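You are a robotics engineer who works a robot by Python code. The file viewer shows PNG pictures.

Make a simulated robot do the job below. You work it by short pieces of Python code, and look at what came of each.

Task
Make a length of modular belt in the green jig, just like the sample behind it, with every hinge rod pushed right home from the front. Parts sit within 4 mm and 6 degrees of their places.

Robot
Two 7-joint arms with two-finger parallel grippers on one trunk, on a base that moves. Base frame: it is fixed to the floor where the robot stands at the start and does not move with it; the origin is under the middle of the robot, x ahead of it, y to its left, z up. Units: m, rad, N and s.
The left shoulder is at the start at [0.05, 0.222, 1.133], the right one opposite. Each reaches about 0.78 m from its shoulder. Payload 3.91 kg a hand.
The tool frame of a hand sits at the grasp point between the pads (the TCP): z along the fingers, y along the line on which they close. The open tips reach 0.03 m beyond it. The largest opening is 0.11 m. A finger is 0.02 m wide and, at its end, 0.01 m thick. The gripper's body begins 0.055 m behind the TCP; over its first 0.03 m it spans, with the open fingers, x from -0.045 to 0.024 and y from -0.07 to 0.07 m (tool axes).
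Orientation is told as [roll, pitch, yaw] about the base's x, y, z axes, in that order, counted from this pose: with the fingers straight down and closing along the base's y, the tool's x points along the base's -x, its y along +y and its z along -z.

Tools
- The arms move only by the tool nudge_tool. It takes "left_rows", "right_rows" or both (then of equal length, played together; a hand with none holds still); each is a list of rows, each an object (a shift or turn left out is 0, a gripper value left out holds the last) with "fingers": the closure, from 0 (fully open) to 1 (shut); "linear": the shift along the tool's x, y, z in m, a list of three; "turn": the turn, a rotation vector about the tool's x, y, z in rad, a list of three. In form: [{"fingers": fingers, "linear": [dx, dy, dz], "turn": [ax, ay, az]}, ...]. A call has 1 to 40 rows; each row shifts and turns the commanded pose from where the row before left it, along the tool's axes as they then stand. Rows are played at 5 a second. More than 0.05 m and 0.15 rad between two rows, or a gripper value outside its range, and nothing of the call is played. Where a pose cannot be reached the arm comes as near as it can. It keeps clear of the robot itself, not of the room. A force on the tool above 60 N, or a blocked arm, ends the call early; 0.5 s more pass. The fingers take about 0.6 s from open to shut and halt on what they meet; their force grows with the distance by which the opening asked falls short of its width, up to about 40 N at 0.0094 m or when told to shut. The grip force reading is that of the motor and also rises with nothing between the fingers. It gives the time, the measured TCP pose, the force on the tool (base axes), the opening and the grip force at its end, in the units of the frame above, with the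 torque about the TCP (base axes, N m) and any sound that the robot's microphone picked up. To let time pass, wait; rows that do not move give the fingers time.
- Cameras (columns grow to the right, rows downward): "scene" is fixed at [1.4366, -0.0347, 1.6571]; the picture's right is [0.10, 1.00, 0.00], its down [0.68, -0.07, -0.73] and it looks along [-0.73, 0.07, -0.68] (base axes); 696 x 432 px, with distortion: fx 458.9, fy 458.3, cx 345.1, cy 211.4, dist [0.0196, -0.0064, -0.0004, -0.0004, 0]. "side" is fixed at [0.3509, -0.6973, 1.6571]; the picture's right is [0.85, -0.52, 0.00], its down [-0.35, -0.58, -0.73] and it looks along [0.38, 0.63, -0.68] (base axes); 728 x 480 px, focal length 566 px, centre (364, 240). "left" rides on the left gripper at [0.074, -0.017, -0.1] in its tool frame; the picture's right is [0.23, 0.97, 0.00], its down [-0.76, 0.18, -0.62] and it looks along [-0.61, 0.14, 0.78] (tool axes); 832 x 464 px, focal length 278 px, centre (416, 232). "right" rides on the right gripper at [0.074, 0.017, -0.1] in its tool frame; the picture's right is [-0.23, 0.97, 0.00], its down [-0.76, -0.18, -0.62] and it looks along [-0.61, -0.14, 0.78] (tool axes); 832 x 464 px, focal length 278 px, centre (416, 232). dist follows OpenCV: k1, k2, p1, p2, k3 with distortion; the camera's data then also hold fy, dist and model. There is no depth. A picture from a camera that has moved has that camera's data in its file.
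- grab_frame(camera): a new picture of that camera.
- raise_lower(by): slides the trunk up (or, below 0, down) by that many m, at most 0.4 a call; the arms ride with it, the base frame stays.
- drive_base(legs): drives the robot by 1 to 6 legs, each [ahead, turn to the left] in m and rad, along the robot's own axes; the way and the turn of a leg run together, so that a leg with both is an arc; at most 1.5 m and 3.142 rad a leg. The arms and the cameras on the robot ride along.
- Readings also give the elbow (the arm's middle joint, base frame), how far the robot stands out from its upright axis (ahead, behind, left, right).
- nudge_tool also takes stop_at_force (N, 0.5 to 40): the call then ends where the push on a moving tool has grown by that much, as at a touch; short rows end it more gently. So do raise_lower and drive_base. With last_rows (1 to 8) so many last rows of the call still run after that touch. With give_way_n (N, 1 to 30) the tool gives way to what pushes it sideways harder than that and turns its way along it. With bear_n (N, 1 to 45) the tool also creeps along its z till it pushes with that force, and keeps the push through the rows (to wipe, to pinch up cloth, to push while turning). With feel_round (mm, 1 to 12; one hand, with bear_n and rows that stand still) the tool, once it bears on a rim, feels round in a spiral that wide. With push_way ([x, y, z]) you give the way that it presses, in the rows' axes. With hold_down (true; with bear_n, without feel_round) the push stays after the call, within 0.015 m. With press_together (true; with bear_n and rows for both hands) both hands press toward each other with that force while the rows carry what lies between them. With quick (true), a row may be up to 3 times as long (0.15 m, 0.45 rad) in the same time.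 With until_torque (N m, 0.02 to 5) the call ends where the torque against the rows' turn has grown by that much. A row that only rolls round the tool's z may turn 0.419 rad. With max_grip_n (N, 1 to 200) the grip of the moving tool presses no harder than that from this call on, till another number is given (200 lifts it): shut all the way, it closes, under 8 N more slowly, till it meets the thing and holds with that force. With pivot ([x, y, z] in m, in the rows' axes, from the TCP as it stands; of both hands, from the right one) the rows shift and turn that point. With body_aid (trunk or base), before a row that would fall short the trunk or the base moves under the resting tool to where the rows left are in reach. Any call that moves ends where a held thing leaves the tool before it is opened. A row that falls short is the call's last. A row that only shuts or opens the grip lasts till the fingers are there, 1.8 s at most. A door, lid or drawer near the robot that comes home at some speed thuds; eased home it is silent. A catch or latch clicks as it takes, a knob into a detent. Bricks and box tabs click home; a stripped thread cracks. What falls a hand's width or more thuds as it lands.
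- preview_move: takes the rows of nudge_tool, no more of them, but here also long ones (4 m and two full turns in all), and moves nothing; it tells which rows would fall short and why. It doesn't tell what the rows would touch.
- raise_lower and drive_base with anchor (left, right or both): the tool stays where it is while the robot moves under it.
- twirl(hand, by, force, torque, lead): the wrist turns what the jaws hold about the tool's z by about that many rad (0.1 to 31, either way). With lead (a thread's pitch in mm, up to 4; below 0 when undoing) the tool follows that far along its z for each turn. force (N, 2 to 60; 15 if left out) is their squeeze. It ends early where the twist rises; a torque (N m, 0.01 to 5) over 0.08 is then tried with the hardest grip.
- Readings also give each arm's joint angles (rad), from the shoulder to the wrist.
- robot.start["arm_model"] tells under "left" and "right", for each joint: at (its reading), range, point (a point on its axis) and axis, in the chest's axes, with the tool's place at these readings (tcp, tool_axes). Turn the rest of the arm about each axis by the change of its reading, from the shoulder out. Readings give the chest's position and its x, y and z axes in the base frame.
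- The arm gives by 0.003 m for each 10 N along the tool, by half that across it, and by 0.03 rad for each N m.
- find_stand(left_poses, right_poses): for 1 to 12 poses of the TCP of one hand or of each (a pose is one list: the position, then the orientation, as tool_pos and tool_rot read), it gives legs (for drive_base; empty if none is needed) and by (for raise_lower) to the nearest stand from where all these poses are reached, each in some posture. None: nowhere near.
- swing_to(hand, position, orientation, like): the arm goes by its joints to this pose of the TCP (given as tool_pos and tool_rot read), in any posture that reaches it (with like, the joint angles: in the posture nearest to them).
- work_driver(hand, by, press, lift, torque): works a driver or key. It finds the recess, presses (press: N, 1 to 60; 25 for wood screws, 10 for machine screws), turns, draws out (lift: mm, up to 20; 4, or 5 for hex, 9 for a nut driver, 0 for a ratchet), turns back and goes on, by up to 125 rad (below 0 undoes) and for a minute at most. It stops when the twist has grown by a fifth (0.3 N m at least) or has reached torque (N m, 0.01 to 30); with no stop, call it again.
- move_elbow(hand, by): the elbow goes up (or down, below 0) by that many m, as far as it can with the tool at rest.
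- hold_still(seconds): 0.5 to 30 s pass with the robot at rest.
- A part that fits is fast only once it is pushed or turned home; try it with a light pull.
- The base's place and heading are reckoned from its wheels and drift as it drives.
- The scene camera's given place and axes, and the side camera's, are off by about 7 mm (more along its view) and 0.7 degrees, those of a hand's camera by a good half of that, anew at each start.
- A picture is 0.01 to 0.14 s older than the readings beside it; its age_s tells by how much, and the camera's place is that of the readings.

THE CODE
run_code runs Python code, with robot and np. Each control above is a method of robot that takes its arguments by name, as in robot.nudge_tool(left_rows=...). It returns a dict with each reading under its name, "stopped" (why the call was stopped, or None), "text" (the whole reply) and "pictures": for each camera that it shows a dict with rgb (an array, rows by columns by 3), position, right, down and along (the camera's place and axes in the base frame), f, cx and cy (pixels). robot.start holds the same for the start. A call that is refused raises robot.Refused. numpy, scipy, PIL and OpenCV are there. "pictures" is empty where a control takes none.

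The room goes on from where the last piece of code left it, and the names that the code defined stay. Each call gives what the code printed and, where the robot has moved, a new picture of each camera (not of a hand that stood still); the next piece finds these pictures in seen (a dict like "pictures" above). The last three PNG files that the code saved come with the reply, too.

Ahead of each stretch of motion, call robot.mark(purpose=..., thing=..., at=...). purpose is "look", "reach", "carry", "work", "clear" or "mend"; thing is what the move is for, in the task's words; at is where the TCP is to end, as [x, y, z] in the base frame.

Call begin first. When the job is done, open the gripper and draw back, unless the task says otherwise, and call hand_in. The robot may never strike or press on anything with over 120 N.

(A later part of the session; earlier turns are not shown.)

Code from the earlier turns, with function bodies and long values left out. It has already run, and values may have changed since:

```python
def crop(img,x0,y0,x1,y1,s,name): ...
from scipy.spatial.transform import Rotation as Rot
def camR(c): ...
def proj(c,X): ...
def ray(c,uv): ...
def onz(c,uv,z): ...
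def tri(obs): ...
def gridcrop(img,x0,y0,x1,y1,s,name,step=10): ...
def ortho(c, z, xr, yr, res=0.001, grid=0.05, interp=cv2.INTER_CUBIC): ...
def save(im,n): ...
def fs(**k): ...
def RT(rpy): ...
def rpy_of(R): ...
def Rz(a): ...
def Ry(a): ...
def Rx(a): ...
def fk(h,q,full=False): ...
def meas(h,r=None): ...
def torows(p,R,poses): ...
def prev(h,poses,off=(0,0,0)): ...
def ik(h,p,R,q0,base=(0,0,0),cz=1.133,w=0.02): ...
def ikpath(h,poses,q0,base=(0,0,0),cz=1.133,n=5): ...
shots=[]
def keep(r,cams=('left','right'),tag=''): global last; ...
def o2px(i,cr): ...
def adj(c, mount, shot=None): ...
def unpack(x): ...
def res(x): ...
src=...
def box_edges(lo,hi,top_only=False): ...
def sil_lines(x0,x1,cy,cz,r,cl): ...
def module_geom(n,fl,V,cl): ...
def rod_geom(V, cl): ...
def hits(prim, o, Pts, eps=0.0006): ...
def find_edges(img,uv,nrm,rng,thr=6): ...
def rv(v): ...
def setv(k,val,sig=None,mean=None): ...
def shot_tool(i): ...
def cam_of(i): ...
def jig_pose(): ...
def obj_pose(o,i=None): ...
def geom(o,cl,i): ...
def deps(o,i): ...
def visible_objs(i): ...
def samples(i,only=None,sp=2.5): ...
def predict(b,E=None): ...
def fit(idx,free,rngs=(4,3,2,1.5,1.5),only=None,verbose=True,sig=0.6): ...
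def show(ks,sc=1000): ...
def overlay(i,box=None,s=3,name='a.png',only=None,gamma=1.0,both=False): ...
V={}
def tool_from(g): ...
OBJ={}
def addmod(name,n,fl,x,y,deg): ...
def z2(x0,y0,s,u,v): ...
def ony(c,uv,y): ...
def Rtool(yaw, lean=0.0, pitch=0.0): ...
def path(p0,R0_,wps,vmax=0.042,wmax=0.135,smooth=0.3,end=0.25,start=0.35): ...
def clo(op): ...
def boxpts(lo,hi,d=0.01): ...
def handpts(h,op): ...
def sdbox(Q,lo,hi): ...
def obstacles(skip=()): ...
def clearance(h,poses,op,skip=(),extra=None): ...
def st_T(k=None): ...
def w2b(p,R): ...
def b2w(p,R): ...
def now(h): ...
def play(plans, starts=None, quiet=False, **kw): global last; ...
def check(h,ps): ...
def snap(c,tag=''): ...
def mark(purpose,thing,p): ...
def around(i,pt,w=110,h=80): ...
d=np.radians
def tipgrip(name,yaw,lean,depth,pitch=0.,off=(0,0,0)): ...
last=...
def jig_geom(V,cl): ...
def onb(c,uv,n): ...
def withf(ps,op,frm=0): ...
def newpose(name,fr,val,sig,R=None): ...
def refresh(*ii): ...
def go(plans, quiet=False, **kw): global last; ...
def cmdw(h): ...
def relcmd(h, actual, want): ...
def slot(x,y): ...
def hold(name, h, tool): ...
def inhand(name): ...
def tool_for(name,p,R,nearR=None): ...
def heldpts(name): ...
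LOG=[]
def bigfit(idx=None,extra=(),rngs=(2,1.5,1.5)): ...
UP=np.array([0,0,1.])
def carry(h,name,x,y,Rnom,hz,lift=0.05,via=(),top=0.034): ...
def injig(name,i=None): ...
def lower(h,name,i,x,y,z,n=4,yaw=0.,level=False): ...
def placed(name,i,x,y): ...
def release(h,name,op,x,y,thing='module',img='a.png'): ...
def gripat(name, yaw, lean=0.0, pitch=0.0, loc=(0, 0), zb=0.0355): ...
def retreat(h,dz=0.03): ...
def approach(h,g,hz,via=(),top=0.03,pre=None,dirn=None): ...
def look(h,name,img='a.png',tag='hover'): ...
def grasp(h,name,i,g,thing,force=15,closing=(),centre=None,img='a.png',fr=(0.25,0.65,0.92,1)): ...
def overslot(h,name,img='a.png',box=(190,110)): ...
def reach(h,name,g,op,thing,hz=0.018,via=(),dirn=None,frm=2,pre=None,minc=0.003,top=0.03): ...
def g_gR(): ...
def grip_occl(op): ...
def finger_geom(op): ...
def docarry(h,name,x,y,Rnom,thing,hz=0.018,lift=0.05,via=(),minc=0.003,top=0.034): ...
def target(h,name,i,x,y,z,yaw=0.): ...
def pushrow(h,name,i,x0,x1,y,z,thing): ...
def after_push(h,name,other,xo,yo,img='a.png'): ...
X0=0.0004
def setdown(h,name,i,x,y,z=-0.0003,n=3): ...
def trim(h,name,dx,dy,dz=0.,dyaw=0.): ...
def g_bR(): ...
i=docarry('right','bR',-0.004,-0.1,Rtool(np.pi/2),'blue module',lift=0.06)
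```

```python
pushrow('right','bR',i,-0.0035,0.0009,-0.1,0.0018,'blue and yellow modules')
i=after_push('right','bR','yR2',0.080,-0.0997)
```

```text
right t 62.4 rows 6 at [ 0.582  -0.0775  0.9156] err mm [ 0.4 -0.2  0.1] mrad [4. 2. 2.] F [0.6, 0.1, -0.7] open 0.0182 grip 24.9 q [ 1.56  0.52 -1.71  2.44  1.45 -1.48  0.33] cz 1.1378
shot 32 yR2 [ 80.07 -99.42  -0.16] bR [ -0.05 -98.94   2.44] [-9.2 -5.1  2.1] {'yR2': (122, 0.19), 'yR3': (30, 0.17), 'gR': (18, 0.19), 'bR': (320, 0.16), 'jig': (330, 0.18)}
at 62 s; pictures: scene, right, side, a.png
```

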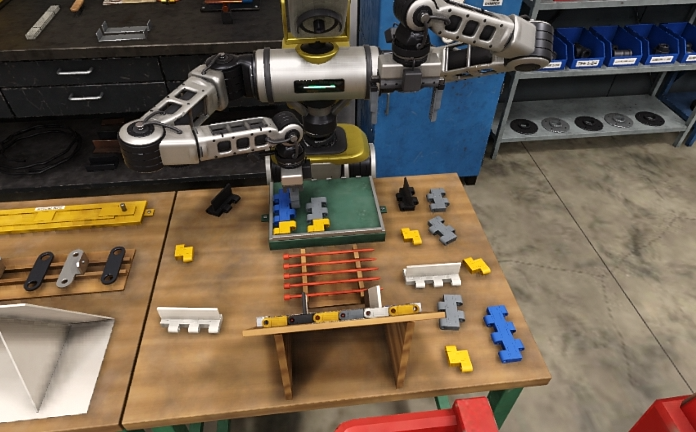

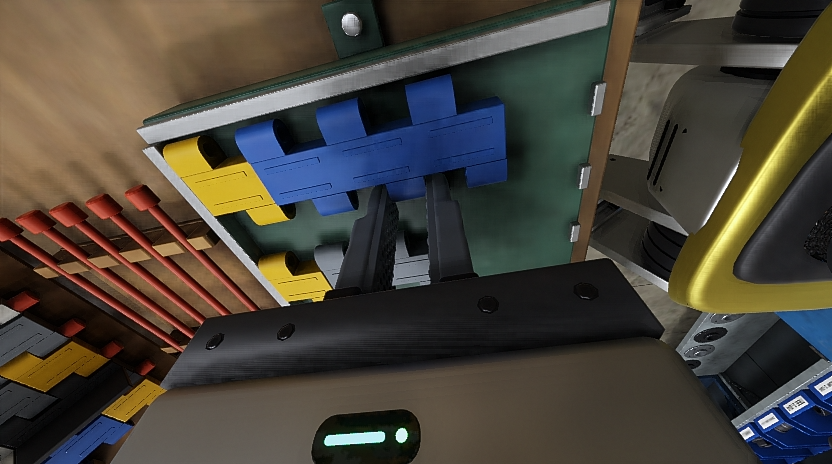

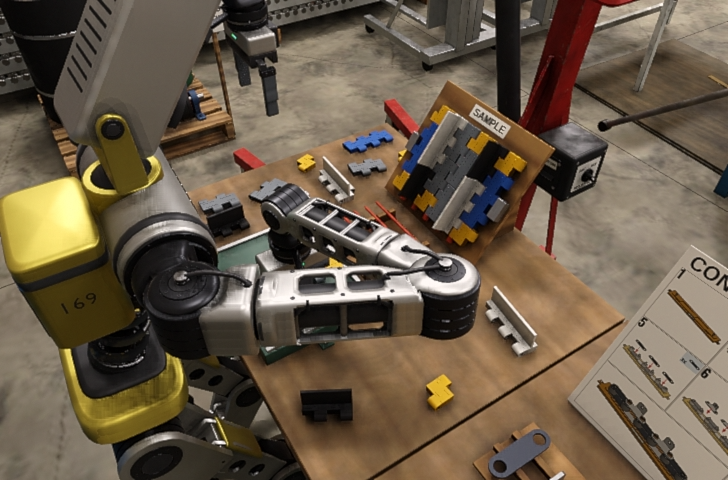

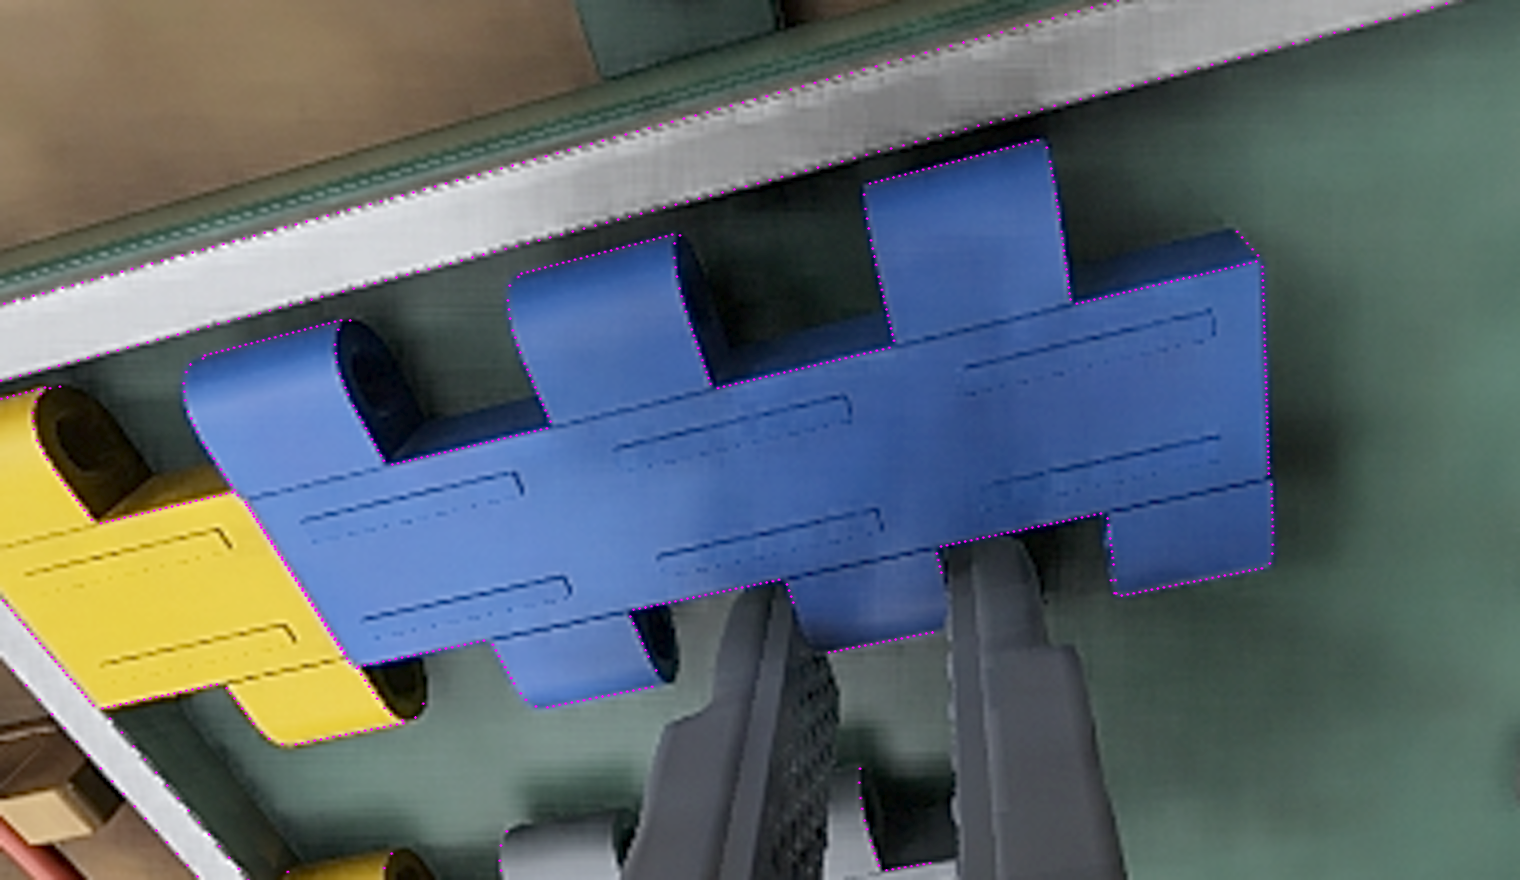

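```python
def errtab(h):
    for k,g in enumerate(shots):
        if g['name']!=h or 'tool' not in g or k<13: continue
        m=[L for L in LOG if L[0]==h and L[3]==g['r'][h+'_joint angles']]
        if not m: continue
        ps=m[-1][1]; p,R=shot_tool(k); tip=p+R[:,2]*0.033-(ps[-1][0]+ps[-1][1][:,2]*0.033)
        mv=(ps[-1][0]-ps[max(0,len(ps)-4)][0])*1000
        print(k,g['tag'][:16].ljust(16),'tip err',np.round(tip*1000,1),'rot',np.round(Rot.from_matrix(R@ps[-1][1].T).as_rotvec()*1000),'last move',np.round(mv),'F',g['r'][h+'_wrist_force'])
errtab('right')
```

```text
13 gripped yR2      tip err [ 0.9  0.3 -0.7] rot [ 1.  0. -0.] last move [ 0.  0. -9.] F [0.3, -0.2, -0.7]
14 over slot        tip err [ 0.4 -0.4 -0.8] rot [-0. -3.  2.] last move [  0.   0. -18.] F [-0.5, -0.5, -0.2]
15 lowered          tip err [0.6 0.  0.6] rot [-0. -3.  3.] last move [ 0.  0. -7.] F [0.4, -0.3, 3.0]
16 released yR2     tip err [0.5 0.1 0.5] rot [ 0. -5.  3.] last move [0. 0. 0.] F [-1.3, -0.4, 2.2]
17 hover yR3        tip err [-0.4  0.3  0.4] rot [1. 1. 4.] last move [  7.   7. -26.] F [0.1, 0.9, -1.0]
18 gripped yR3      tip err [0.4 0.5 0.6] rot [ 2.  0. -1.] last move [0. 0. 0.] F [0.4, -0.1, 0.1]
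19 over slot yR3    tip err [ 0.5 -0.4  0.1] rot [ 1. -1.  3.] last move [  0.   0. -18.] F [-0.3, 1.1, 0.5]
20 released yR3     tip err [ 0.2 -0.4 -0.2] rot [ 1. -1.  4.] last move [0. 0. 0.] F [-0.7, -0.1, 0.8]
21 hover gR         tip err [0.3 0.5 0.8] rot [-2. -3.  3.] last move [ -0.  -6. -27.] F [0.3, -0.7, 0.8]
22 gripped gR       tip err [0.3 0.6 0.8] rot [-4. -5. -0.] last move [ 0.  0. -7.] F [0.0, -0.9, -0.1]
23 over slot gR     tip err [-0.1  0.   0.3] rot [1. 2. 2.] last move [  0.   0. -18.] F [0.0, -0.5, -0.1]
24 pushed           tip err [ 0.3 -0.4  1.2] rot [2. 2. 4.] last move [8. 0. 0.] F [0.6, 0.6, -0.4]
25 set gR           tip err [-0.2  0.1  1.8] rot [2. 2. 6.] last move [ 0.  0. -2.] F [0.4, -0.7, 1.1]
26 trim gR          tip err [-0.7 -0.   1.4] rot [7. 3. 5.] last move [0. 0. 0.] F [0.0, 1.3, 3.5]
27 trim gR          tip err [-0.1 -0.3  0.4] rot [3. 4. 6.] last move [0. 0. 0.] F [-0.4, 0.7, 0.6]
28 released gR      tip err [-0.  -0.4  0.3] rot [3. 2. 4.] last move [0. 0. 0.] F [0.5, -0.1, 0.1]
29 hover bR         tip err [0.4 0.5 1.1] rot [-1. -1. -1.] last move [  3.  -3. -28.] F [0.1, 0.1, 0.0]
30 gripped bR       tip err [2.2 0.3 0.1] rot [-1. -1. -1.] last move [ 0.  0. -7.] F [0.8, -0.7, -0.5]
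31 over slot bR     tip err [ 1.  -0.8 -0.4] rot [3. 1. 1.] last move [  0.   0. -18.] F [-0.1, 0.4, -0.7]
32 pushed           tip err [0.  0.2 0.2] rot [3. 3. 3.] last move [ 4.  0. -1.] F [0.6, 0.1, -0.7]
at 62 s; pictures: none, as the robot has not moved
```

```python
BIAS={'right':np.array([0.0003,0,0.0003]),'left':np.array([0.0003,0,0.0003])}
def relcmd(h,actual,want,k=0.5):
    pc,Rc_=cmdw(h); L=0.033
    e=(actual[0]+actual[1][:,2]*L)-(pc+Rc_[:,2]*L); er=Rot.from_matrix(actual[1]@Rc_.T).as_rotvec()
    Rn=rv(-0.6*er)@want[1]
    return want[0]+want[1][:,2]*L-(BIAS[h]+k*(e-BIAS[h]))-Rn[:,2]*L, Rn
j=setdown('right','bR',i,0.0003,-0.1,z=0.0002)
```

```text
right t 63.3 rows 3 at [ 0.5844 -0.0786  0.9143] err mm [ 2.5 -0.3  1.1] mrad [ 3. -1.  3.] F [-1.0, 0.6, 0.4] open 0.0182 grip 23.9 q [ 1.56  0.53 -1.71  2.44  1.45 -1.47  0.32] cz 1.1376
shot 33 set at [   1.65 -100.19    0.26] [-10.8  -2.8   1.5] {'yR2': (124, 0.46), 'yR3': (28, 0.25), 'gR': (16, 0.27), 'bR': (320, 0.15), 'jig': (334, 0.31)}
at 63 s; pictures: scene, side
```

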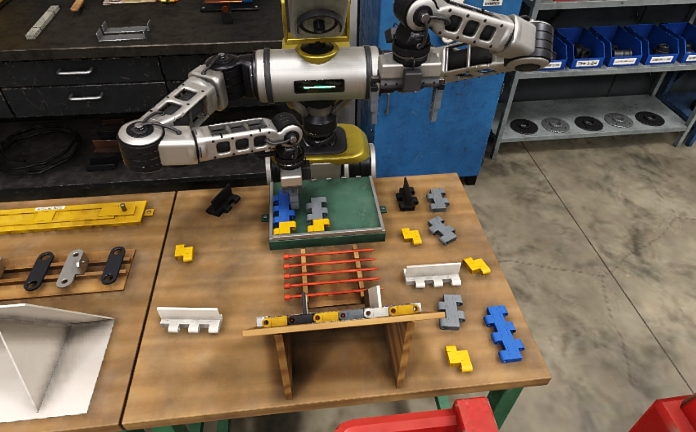

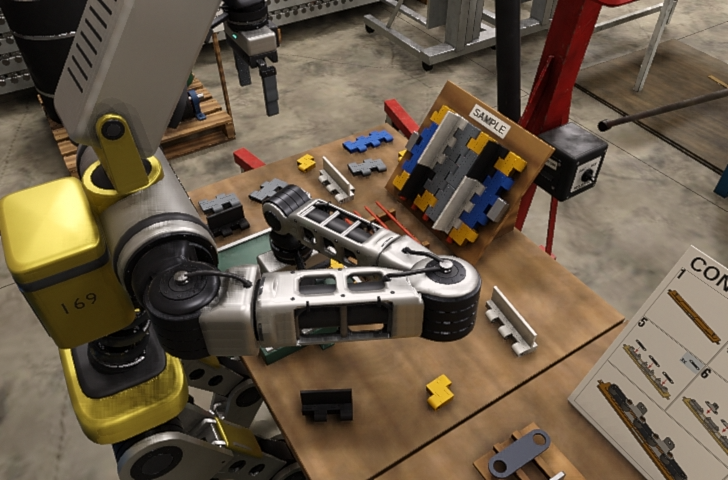

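```python
i=after_push('right','bR','yR2',0.0807,-0.0996,img=None)
l,e=injig('bR',i)
j=trim('right','bR',-0.0007,0.0,0.0003)
```

```text
shot 34 yR2 [ 80.95 -99.58   1.62] bR [   1.61 -100.3     0.64] [-9.4 -3.4  1.3] {'yR2': (124, 0.17), 'yR3': (28, 0.15), 'gR': (15, 0.26), 'bR': (320, 0.15), 'jig': (335, 0.2)}
right t 63.7 rows 1 at [ 0.5825 -0.0782  0.9146] err mm [1.3 0.1 1.1] mrad [ 3. -1.  3.] F [-0.4, 0.1, -0.2] open 0.0182 grip 24.1 q [ 1.56  0.52 -1.71  2.44  1.44 -1.47  0.32] cz 1.1376
shot 35 now at [   0.83 -100.27    0.63] [-9.  -2.9  1.6]
at 64 s; pictures: scene, side
```

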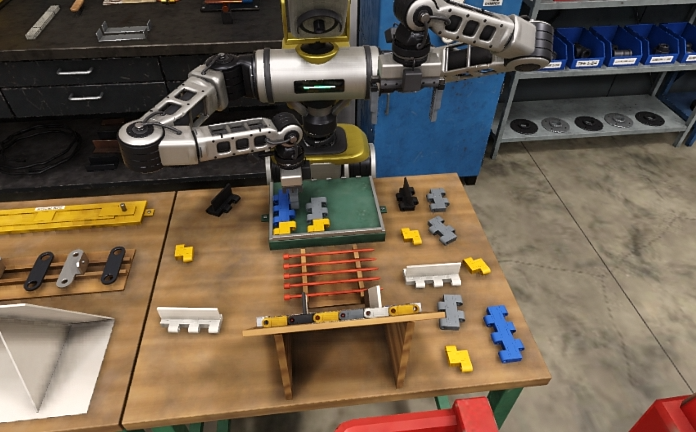

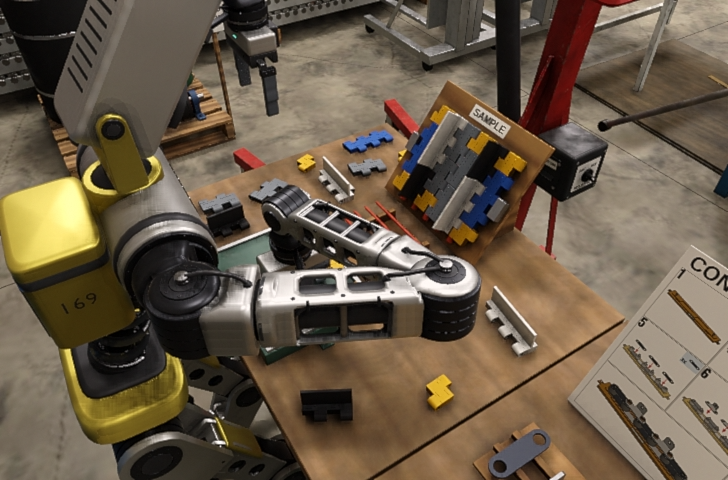

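```python
i=release('right','bR',0.026,0.0008,-0.1002,'blue module',img='b.png')
def g_wR(): return gripat('wR',V['wR_0'][2],loc=(0,0),zb=0.056)
iw=reach('right','wR',g_wR(),0.022,'white module',hz=0.03,pre=retreat('right',0.04),via=[([0.76,-0.21,0.975],Rtool(d(86)))],top=0.025)
```

```text
right t 64.3 rows 1 at [ 0.5823 -0.0783  0.9145] err mm [ 1.1 -0.   1. ] mrad [ 1. -3.  5.] F [-0.2, -0.1, -0.1] open 0.0264 grip 0.1 q [ 1.56  0.52 -1.71  2.44  1.44 -1.47  0.32] cz 1.1376
bR lies at [   0.9  -100.48    2.77] fit (322, np.float64(0.16875642538057856))
15 way [('fingers', 0.0115, 'wR', 12), ('body', 0.0392, 'sign', 12)] at grip [('fingers', 0.0086, 'wR', 0), ('body', 0.0392, 'sign', 0)] every row is in reach
right t 67.8 rows 15 at [ 0.8883 -0.2919  0.9355] err mm [0.3 0.4 1. ] mrad [ 4. -3.  2.] F [0.1, 0.6, -0.2] open 0.0225 grip 0.1 q [ 1.57  0.74 -1.6   1.25  1.58 -1.54 -0.96] cz 1.1352
shot 37 corr [-0.7 -0.5 -0.1  0.3 -0.7 -0.8] wR moved [0.28 0.14 0.49] fit (261, np.float64(0.1385908424854353))
at 68 s; pictures: scene, right, side, b.png, a.png
```

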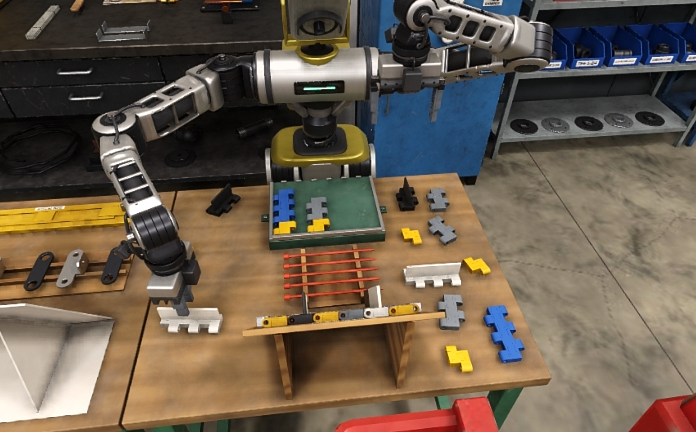

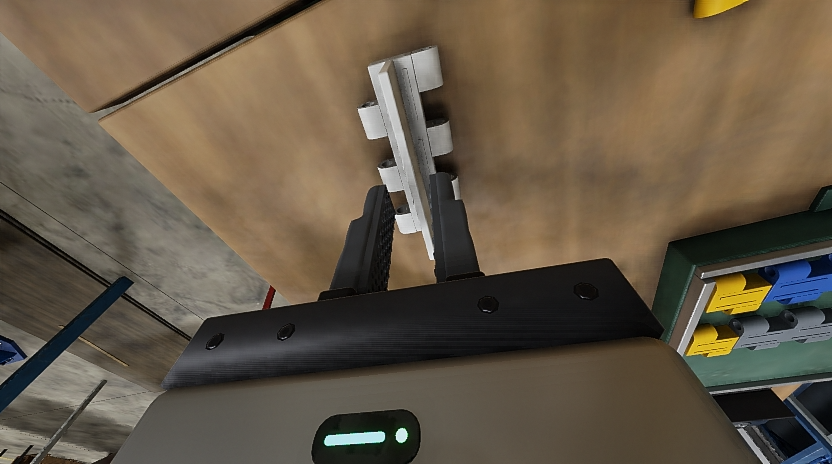

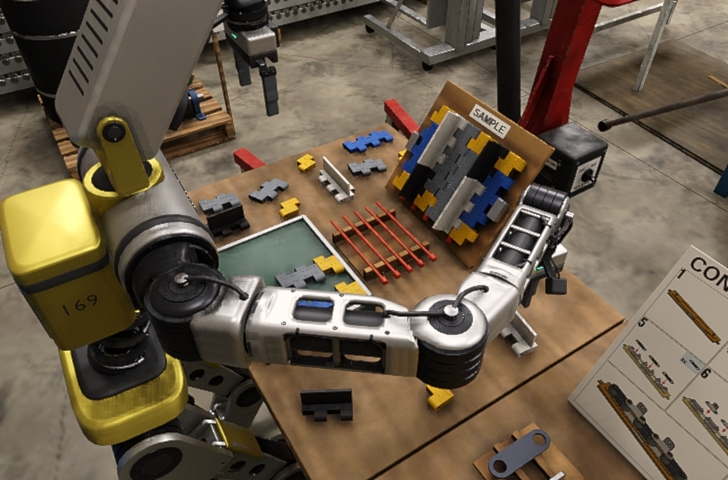

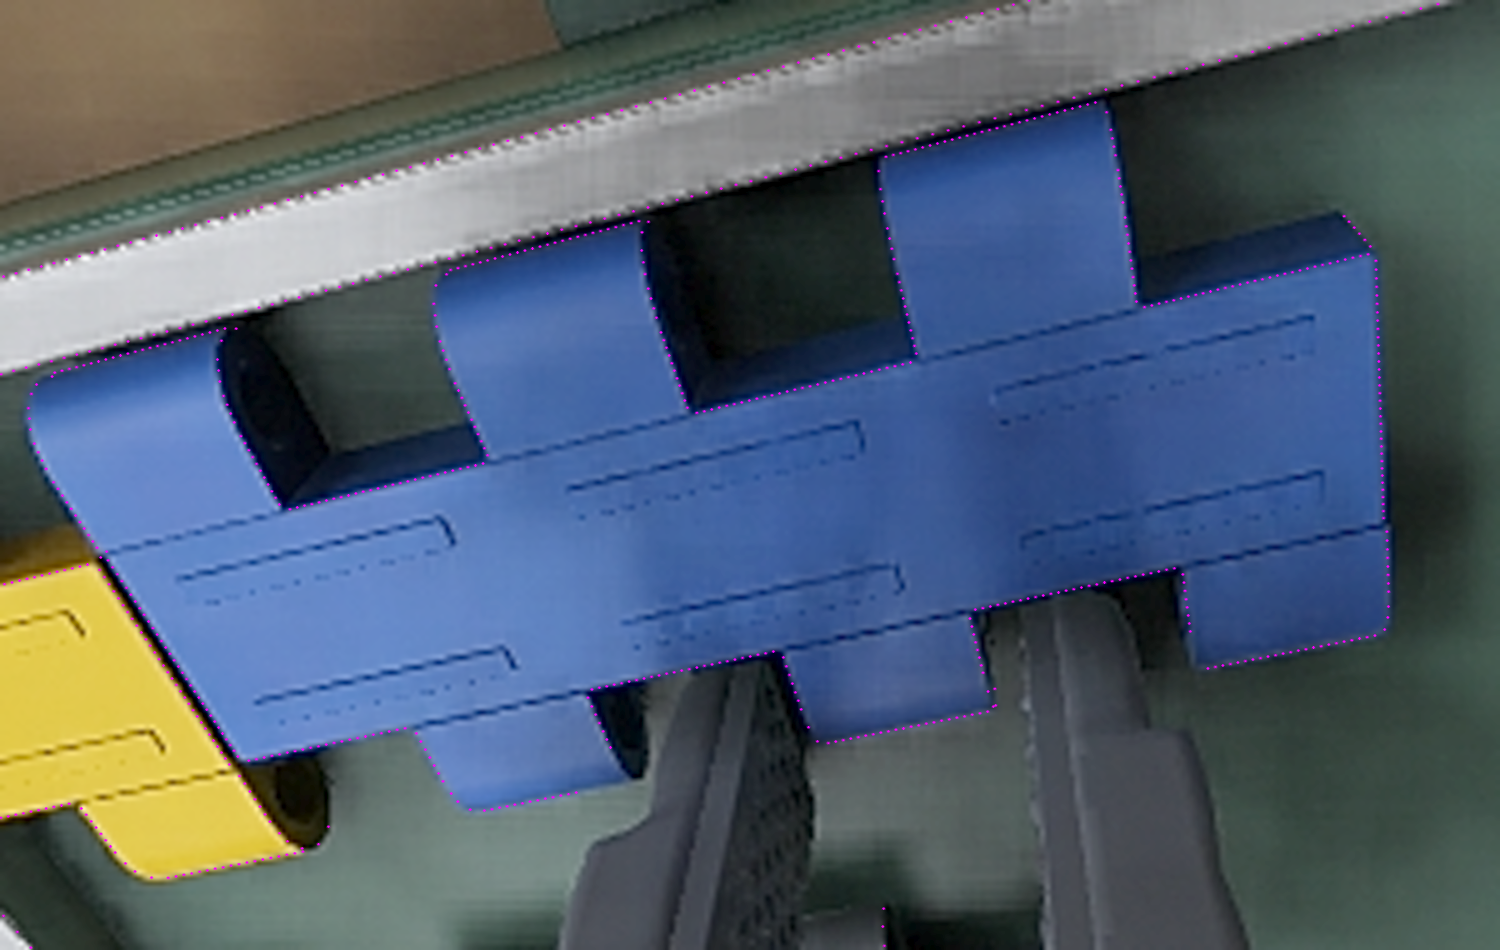

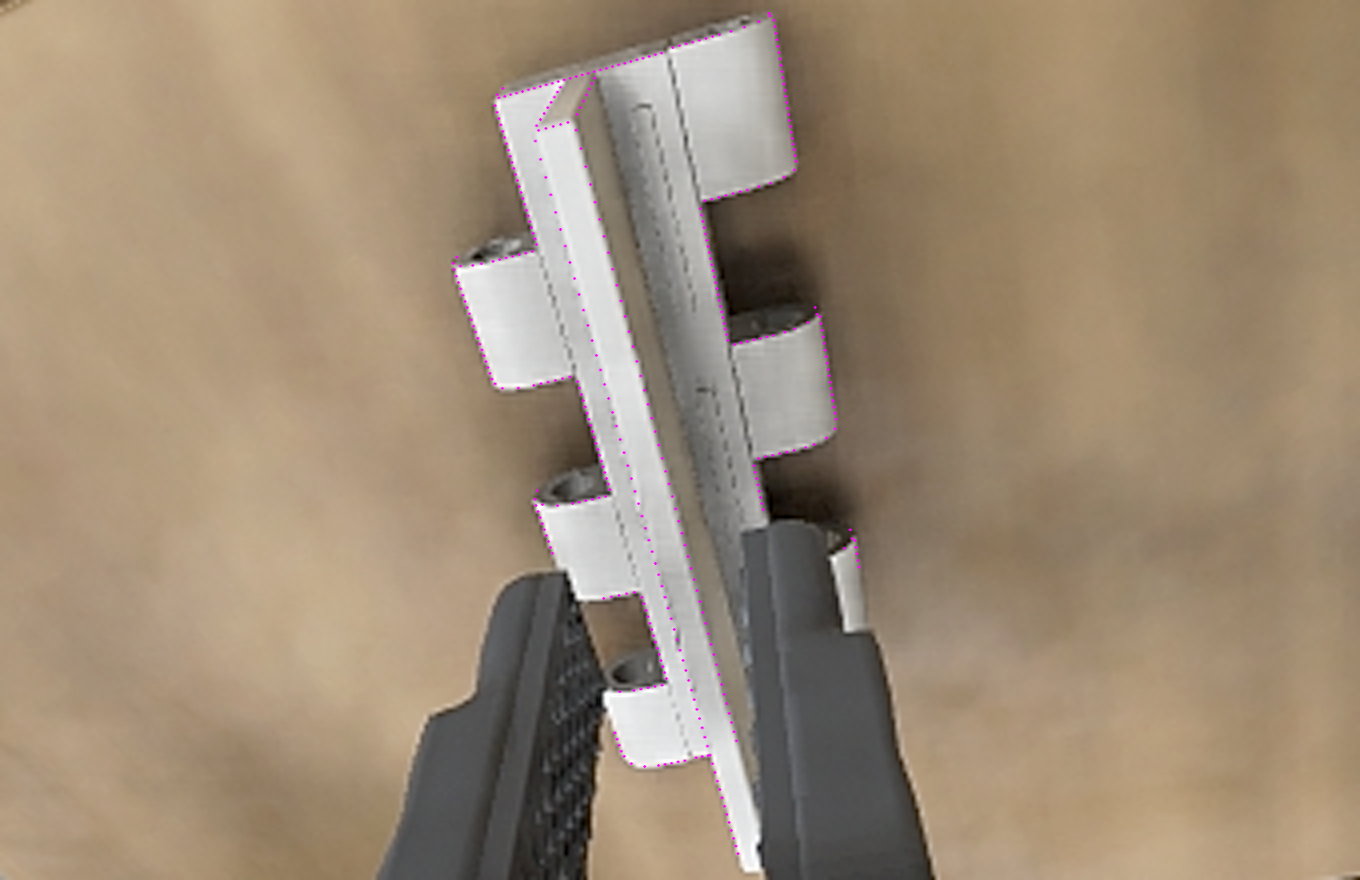

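```python
print(V['yL3_0'],V['bL_0'],V['gL3_0'])
def g_yL3(): return gripat('yL3',V['yL3_0'][2]-np.pi/2,d(16),loc=(0.008,0),zb=0.035)
g=g_yL3(); print(ik('left',*w2b(*g),last['left_joint angles'],base=(0.3437,-0.002,-0.007),cz=1.13))
i=reach('left','yL3',g,0.066,'yellow module',hz=0.02,pre=[],via=[([0.84,0.245,1.03],g[1])],dirn=-g[1][:,2],frm=1)
```

```text
[1.0185 0.2246 1.5633] [0.9723 0.3292 0.0427] [ 0.9143  0.238  -0.1513]
(array([ 1.5437,  0.3572, -1.8235,  0.6877,  1.6639, -1.1211,  0.3459]), np.float64(9.899579969084052e-05), np.float64(0.0003508311585314096), array([0.6812, 0.3038, 1.1173]))
16 way [('fingers', 0.0119, 'yL3', 14), ('body', 0.0185, 'board', 14)] at grip [('fingers', 0.0048, 'bench', 0), ('body', 0.0185, 'board', 0)] every row is in reach
left t 71.3 rows 16 at [1.0038 0.2314 0.903 ] err mm [-1.6 -1.2 -1.6] mrad [-2.  2. -0.] F [0.1, 0.3, -0.3] open 0.0665 grip 0.0 q [ 1.51  0.41 -1.66  0.78  1.51 -1.2   0.39] cz 1.1356
shot 38 corr [-0.1  0.2  0.3 -0.4 -0.2 -0.2] yL3 moved [ 0.32 -0.06 -4.71] fit (90, np.float64(0.12521476298568734))
at 71 s; pictures: scene, left, side, a.png
```

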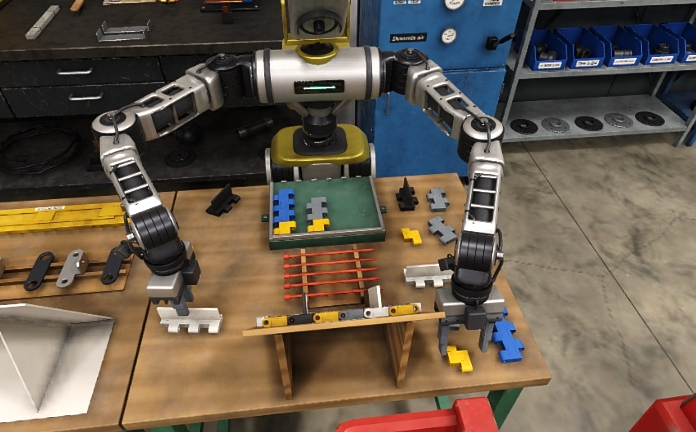

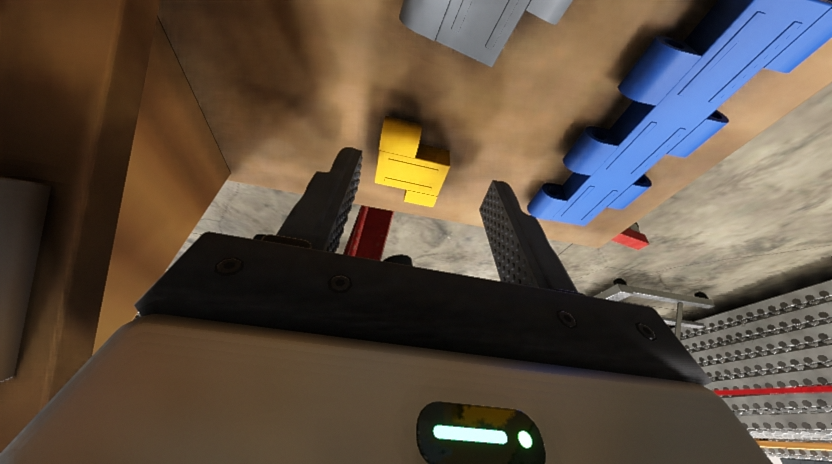

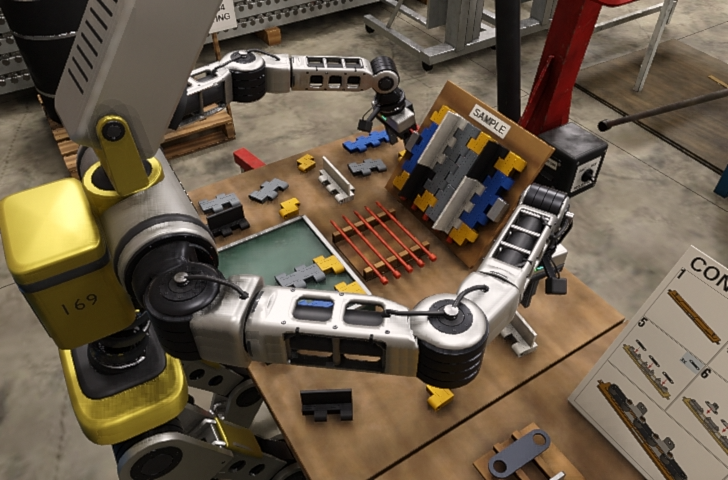

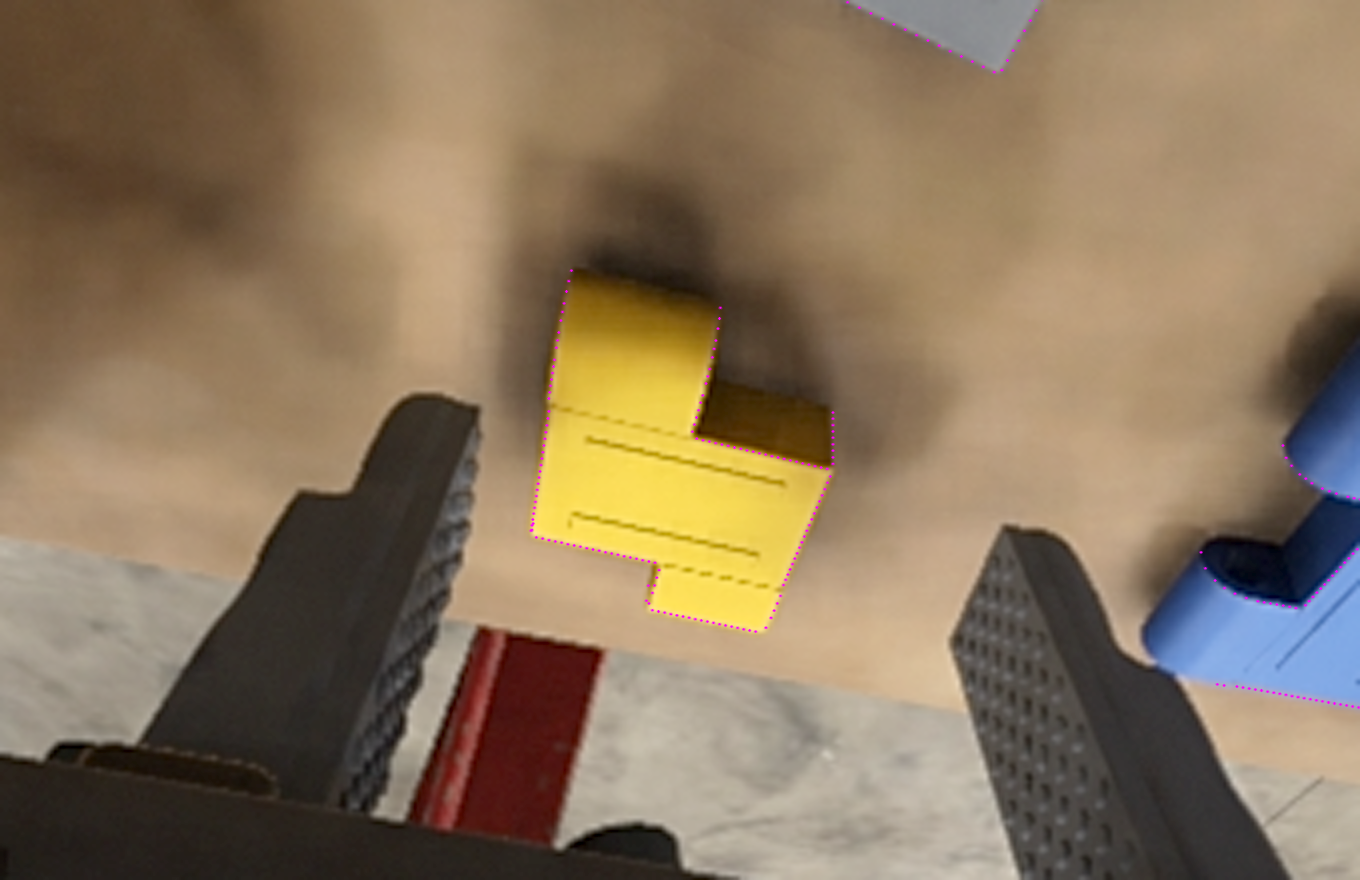

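```python
def tiperr(h,i):
    p,R=shot_tool(i); pc,Rc_=cmdw(h); return p+R[:,2]*0.033-pc-Rc_[:,2]*0.033
print(tiperr('left',i)*1000); BIAS['left']=tiperr('left',i)*0.8
j=grasp('left','yL3',i,g_yL3(),'yellow module',force=15,centre=(0,0),img='b.png'); print(tiperr('left',j)*1000)
assert 0.036<last['left_opening']<0.041
pc,Rc_=cmdw('left')
p,R=slot(0.065,0.1); tp,tR=tool_for('yL3',p+UP*0.014,R,Rtool(-np.pi/2,d(16)))
def mix(Ra,Rb,f): return rv(f*Rot.from_matrix(Rb@Ra.T).as_rotvec())@Ra
w=[(pc-Rc_[:,2]*0.015,Rc_),(np.array([0.965,0.24,0.94]),Rc_),(np.array([0.87,0.235,0.965]),mix(Rc_,tR,0.3)),(tp+UP*0.038,tR),(tp+UP*0.018,tR)]
ps=path(pc,Rc_,w,smooth=0.25,end=0.35,start=0.25)+[[tp+UP*z,tR,None] for z in(0.009,0.003,0)]
c_=clearance('left',ps[1:],0.04,extra=heldpts('yL3')); t=check('left',ps); print(len(ps),c_,t)
assert min(x[1] for x in c_)>0.004 and t.startswith('every')
mark('carry','yellow module',tp-UP*0.014)
go({'left':ps})
i=overslot('left','yL3'); print(tiperr('left',i)*1000)
```

```text
[-1.884  -1.     -2.1151]
go 18.7 side [2.4 0.8 0.7]
left t 75.0 rows 5 at [1.0101 0.2314 0.8852] err mm [-2.8 -2.  -2. ] mrad [ 1.  3. -5.] F [0.3, 0.0, 0.8] open 0.0384 grip 12.0 q [ 1.48  0.36 -1.65  0.68  1.51 -1.17  0.34] cz 1.1356
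actual-want [-1.  -0.4  0.3] [ 3.  1. -4.]
in hand [ 1.7  0.2 37.9  1.9 -5.1 -6.3] was [ 1.9 -0.  38.1] {(39, 'yL3'): (69, np.float64(0.12196845561250848))}
[-2.6983 -1.2928 -1.563 ]
19 [('fingers', 0.0098, 'jig', 17), ('body', 0.0214, 'board', 0), ('held', 0.0079, 'jig', 17)] every row is in reach
left t 79.3 rows 19 at [0.652  0.1052 0.9287] err mm [-1.6  0.2 -0.4] mrad [ 4.  5. -2.] F [-0.4, 0.0, 0.3] open 0.0384 grip 12.1 q [ 1.61  0.9  -1.72  2.35  1.54 -1.2  -0.1 ] cz 1.1357
shot 40 corr [ 0.  -0.8 -0.2  0.3  0.1 -1.3] slip [  0.2  -0.1  -0.1 -12.9   8.6   1.1] 
  in jig [ 63.15 101.14  12.98] [-9.5 11.6 -0.6] {'yL3': (71, 0.1), 'wL': (47, 0.16), 'jig': (313, 0.22)}
[-1.7329  0.8485 -1.0534]
at 79 s; pictures: scene, left, side, b.png, a.png
```

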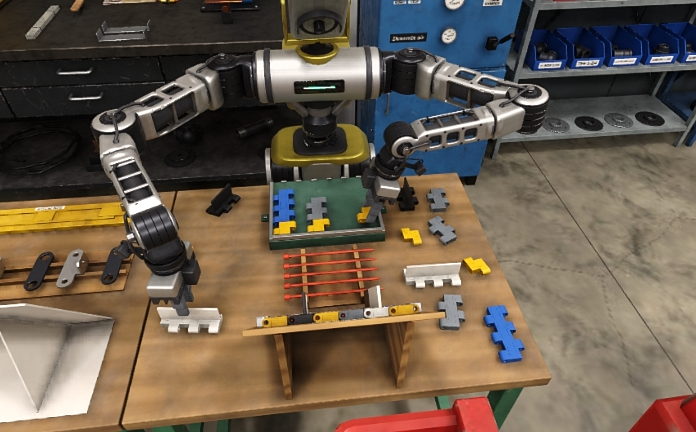

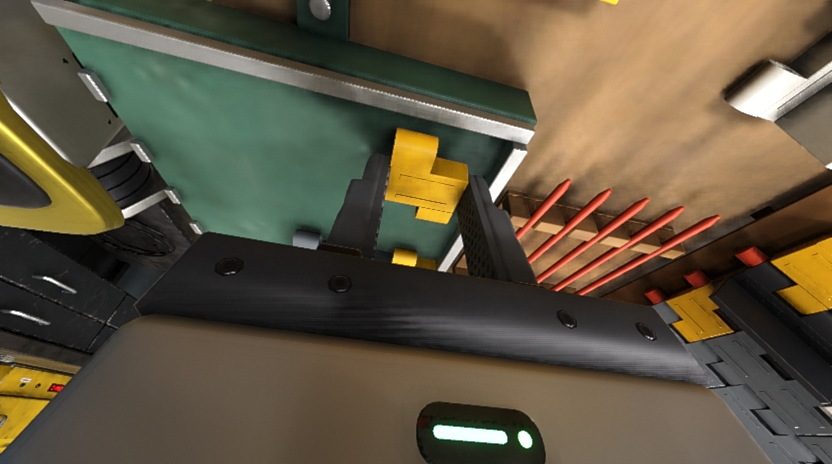

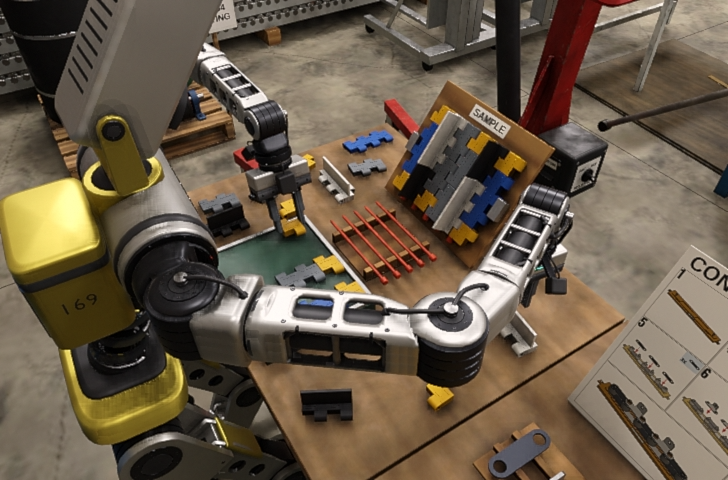

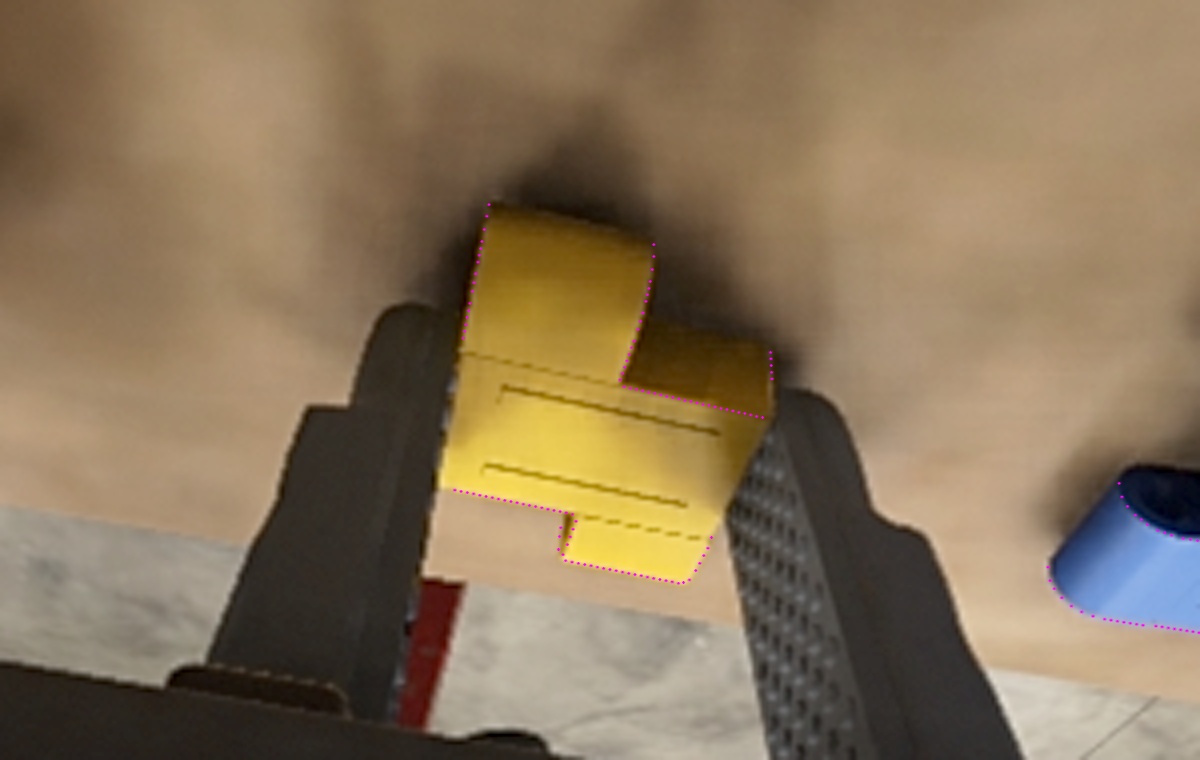

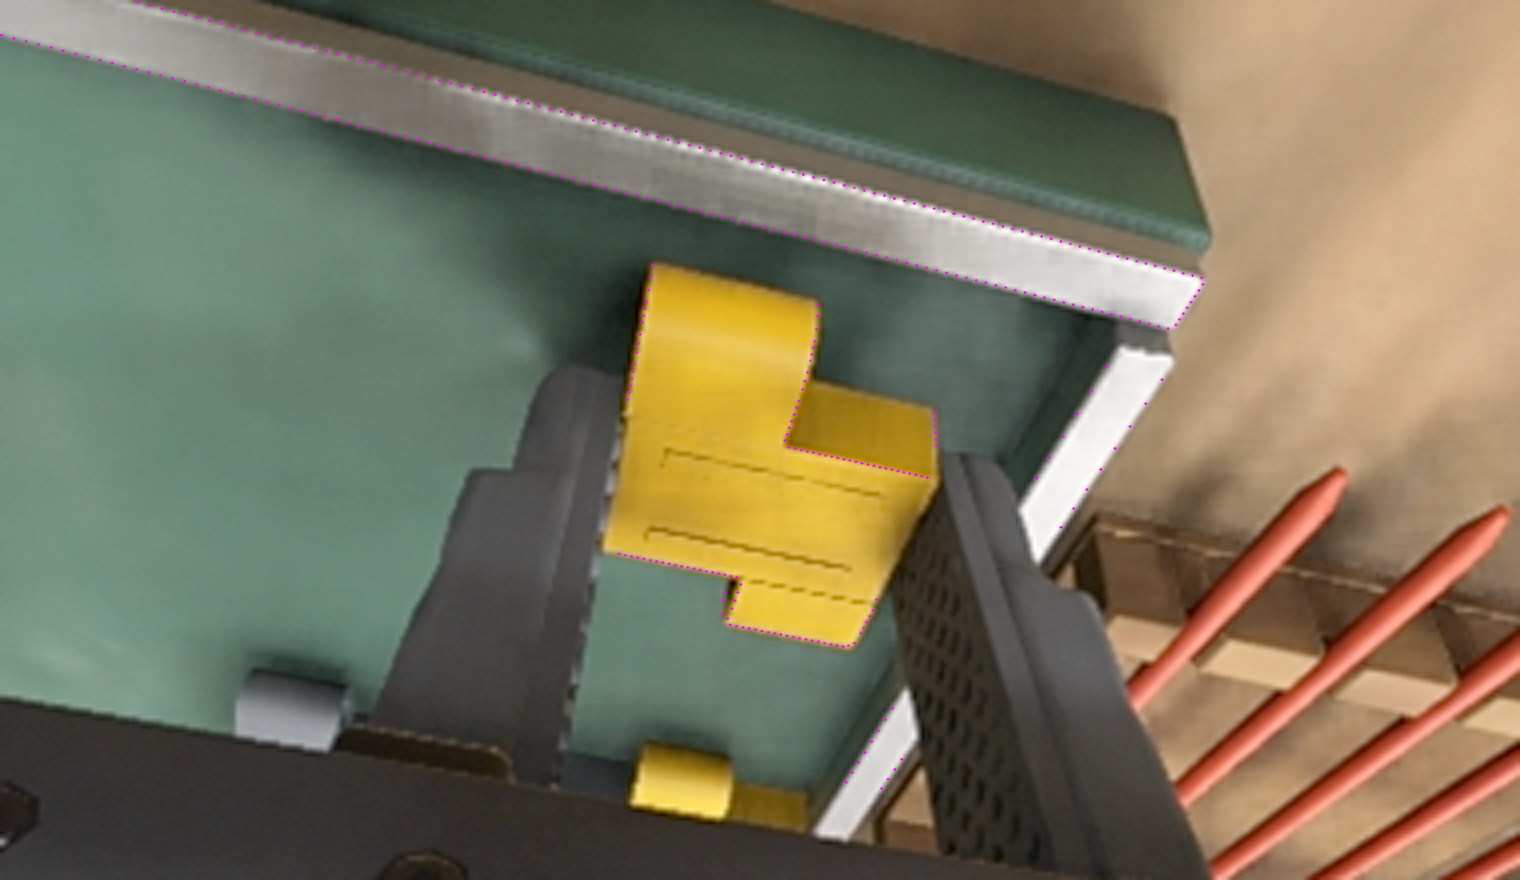

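```python
src=src.replace("ok.append(c_*s>0 and s_>-0.5)","ok.append(c_*s>0 and s_>-0.8)")
import re
exec(src[src.index('def module_geom'):src.index('def jig_geom')])
for k in (25,26,27,33,34,35,10,16): shots[k]['off']=True
bigfit(); show(['jig','zt','m_left','m_right','pp','T','jw','jh','jh2']); print(np.array(injig('yL3',i))*1000, V[OBJ['yL3']['key']]*1000)
BIAS['left']=tiperr('left',i); print(BIAS['left'])
j=setdown('left','yL3',i,0.065,0.1,z=0.0003,n=4)
```

```text
n 20116 median |r| 0.16 px
jig [590.41  -5.05 878.67  17.97] +- [0.46 0.43 0.44 1.02]
zt [848.74] +- [0.43]
m_left [-3.16 -4.34 -5.26 -4.06  3.04  3.07] +- [0.98 0.85 0.71 0.18 0.35 0.36]
m_right [-4.69 -5.34 -1.93  3.38 -2.89 -4.01] +- [0.61 0.6  0.57 0.16 0.31 0.35]
pp [-478.7  -343.96] +- [122.19 164.16]
T [13.4] +- [0.07]
jw [128.25] +- [0.07]
jh [6.06] +- [0.12]
jh2 [11.19] +- [0.14]
[[ 63.2809 100.8876  12.6771]
 [ -4.8539   9.7404  -0.0502]] [ 1.9172  0.0844 37.8725 -6.2307  1.5864 -4.8582]
[-0.0017  0.0005 -0.0009]
left t 80.3 rows 4 at [0.6544 0.1042 0.9159] err mm [-0.8  0.  -0.9] mrad [1. 1. 0.] F [-0.8, -0.5, 1.1] open 0.0384 grip 12.3 q [ 1.58  0.89 -1.74  2.33  1.5  -1.18 -0.1 ] cz 1.1358
shot 41 set at [65.34 99.63  0.46] [-6.2  9.5  0.6] {'yL1': (6, 0.25), 'yL3': (85, 0.19), 'wL': (52, 0.19), 'jig': (310, 0.25)}
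at 80 s; pictures: scene, left, side
```

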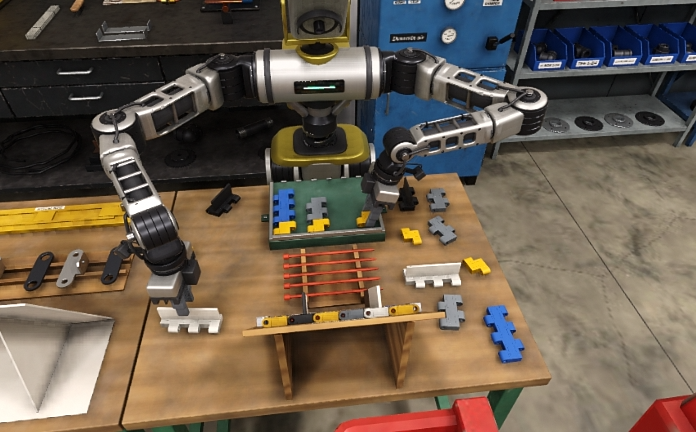

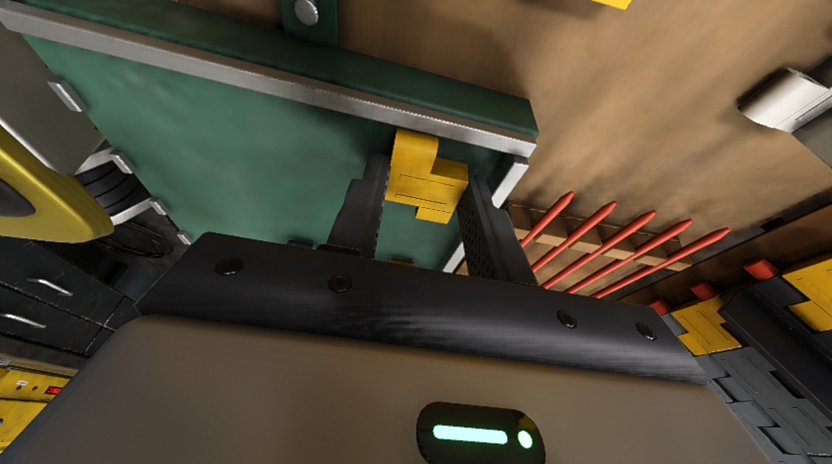

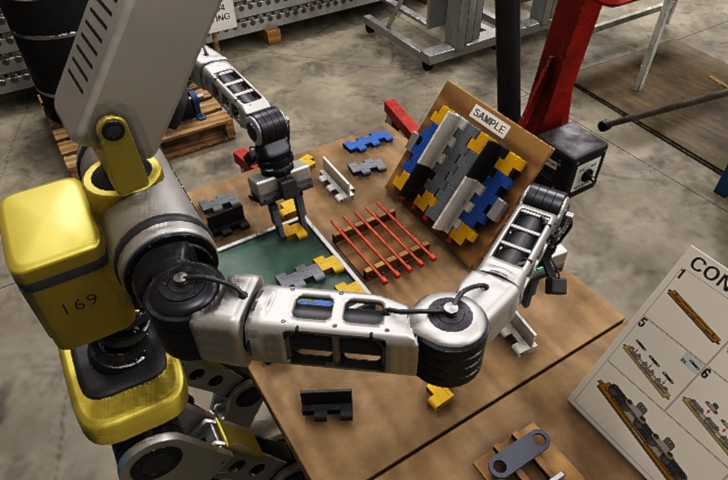

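```python
i=release('left','yL3',0.045,0.0653,0.0996,'yellow module',img='b.png')
def g_bL(): return gripat('bL',V['bL_0'][2]-np.pi/2,loc=(-0.03,-0.025),zb=0.035)
i=reach('left','bL',g_bL(),0.028,'blue module',pre=retreat('left',0.04),via=[([0.80,0.22,0.965],Rtool(-np.pi/2,d(5)))])
```

```text
left t 81.2 rows 1 at [0.6542 0.104  0.9164] err mm [-1.  -0.2 -0.4] mrad [ 2.  4. -2.] F [0.7, 0.2, 0.1] open 0.0456 grip 0.0 q [ 1.58  0.89 -1.74  2.33  1.5  -1.18 -0.1 ] cz 1.1357
yL3 lies at [65.66 99.82  1.25] fit (121, np.float64(0.22133183106754875))
14 way [('fingers', 0.0098, 'bL', 11), ('body', 0.0795, 'sample', 6)] at grip [('fingers', 0.0019, 'bL', 0), ('body', 0.0746, 'gL3', 0)] every row is in reach
left t 84.9 rows 14 at [0.9419 0.3017 0.9006] err mm [-1.4 -0.5 -1.1] mrad [-3.  3.  1.] F [-0.7, -0.1, -0.2] open 0.0336 grip 0.0 q [ 1.54  0.56 -1.69  0.82  1.65 -1.45 -1.26] cz 1.1354
shot 43 corr [ 0.1  0.2 -0.7  0.2  0.1 -0.4] bL moved [ 0.22  0.05 -0.68] fit (315, np.float64(0.13240432739250133))
at 85 s; pictures: scene, left, side, b.png, a.png
```

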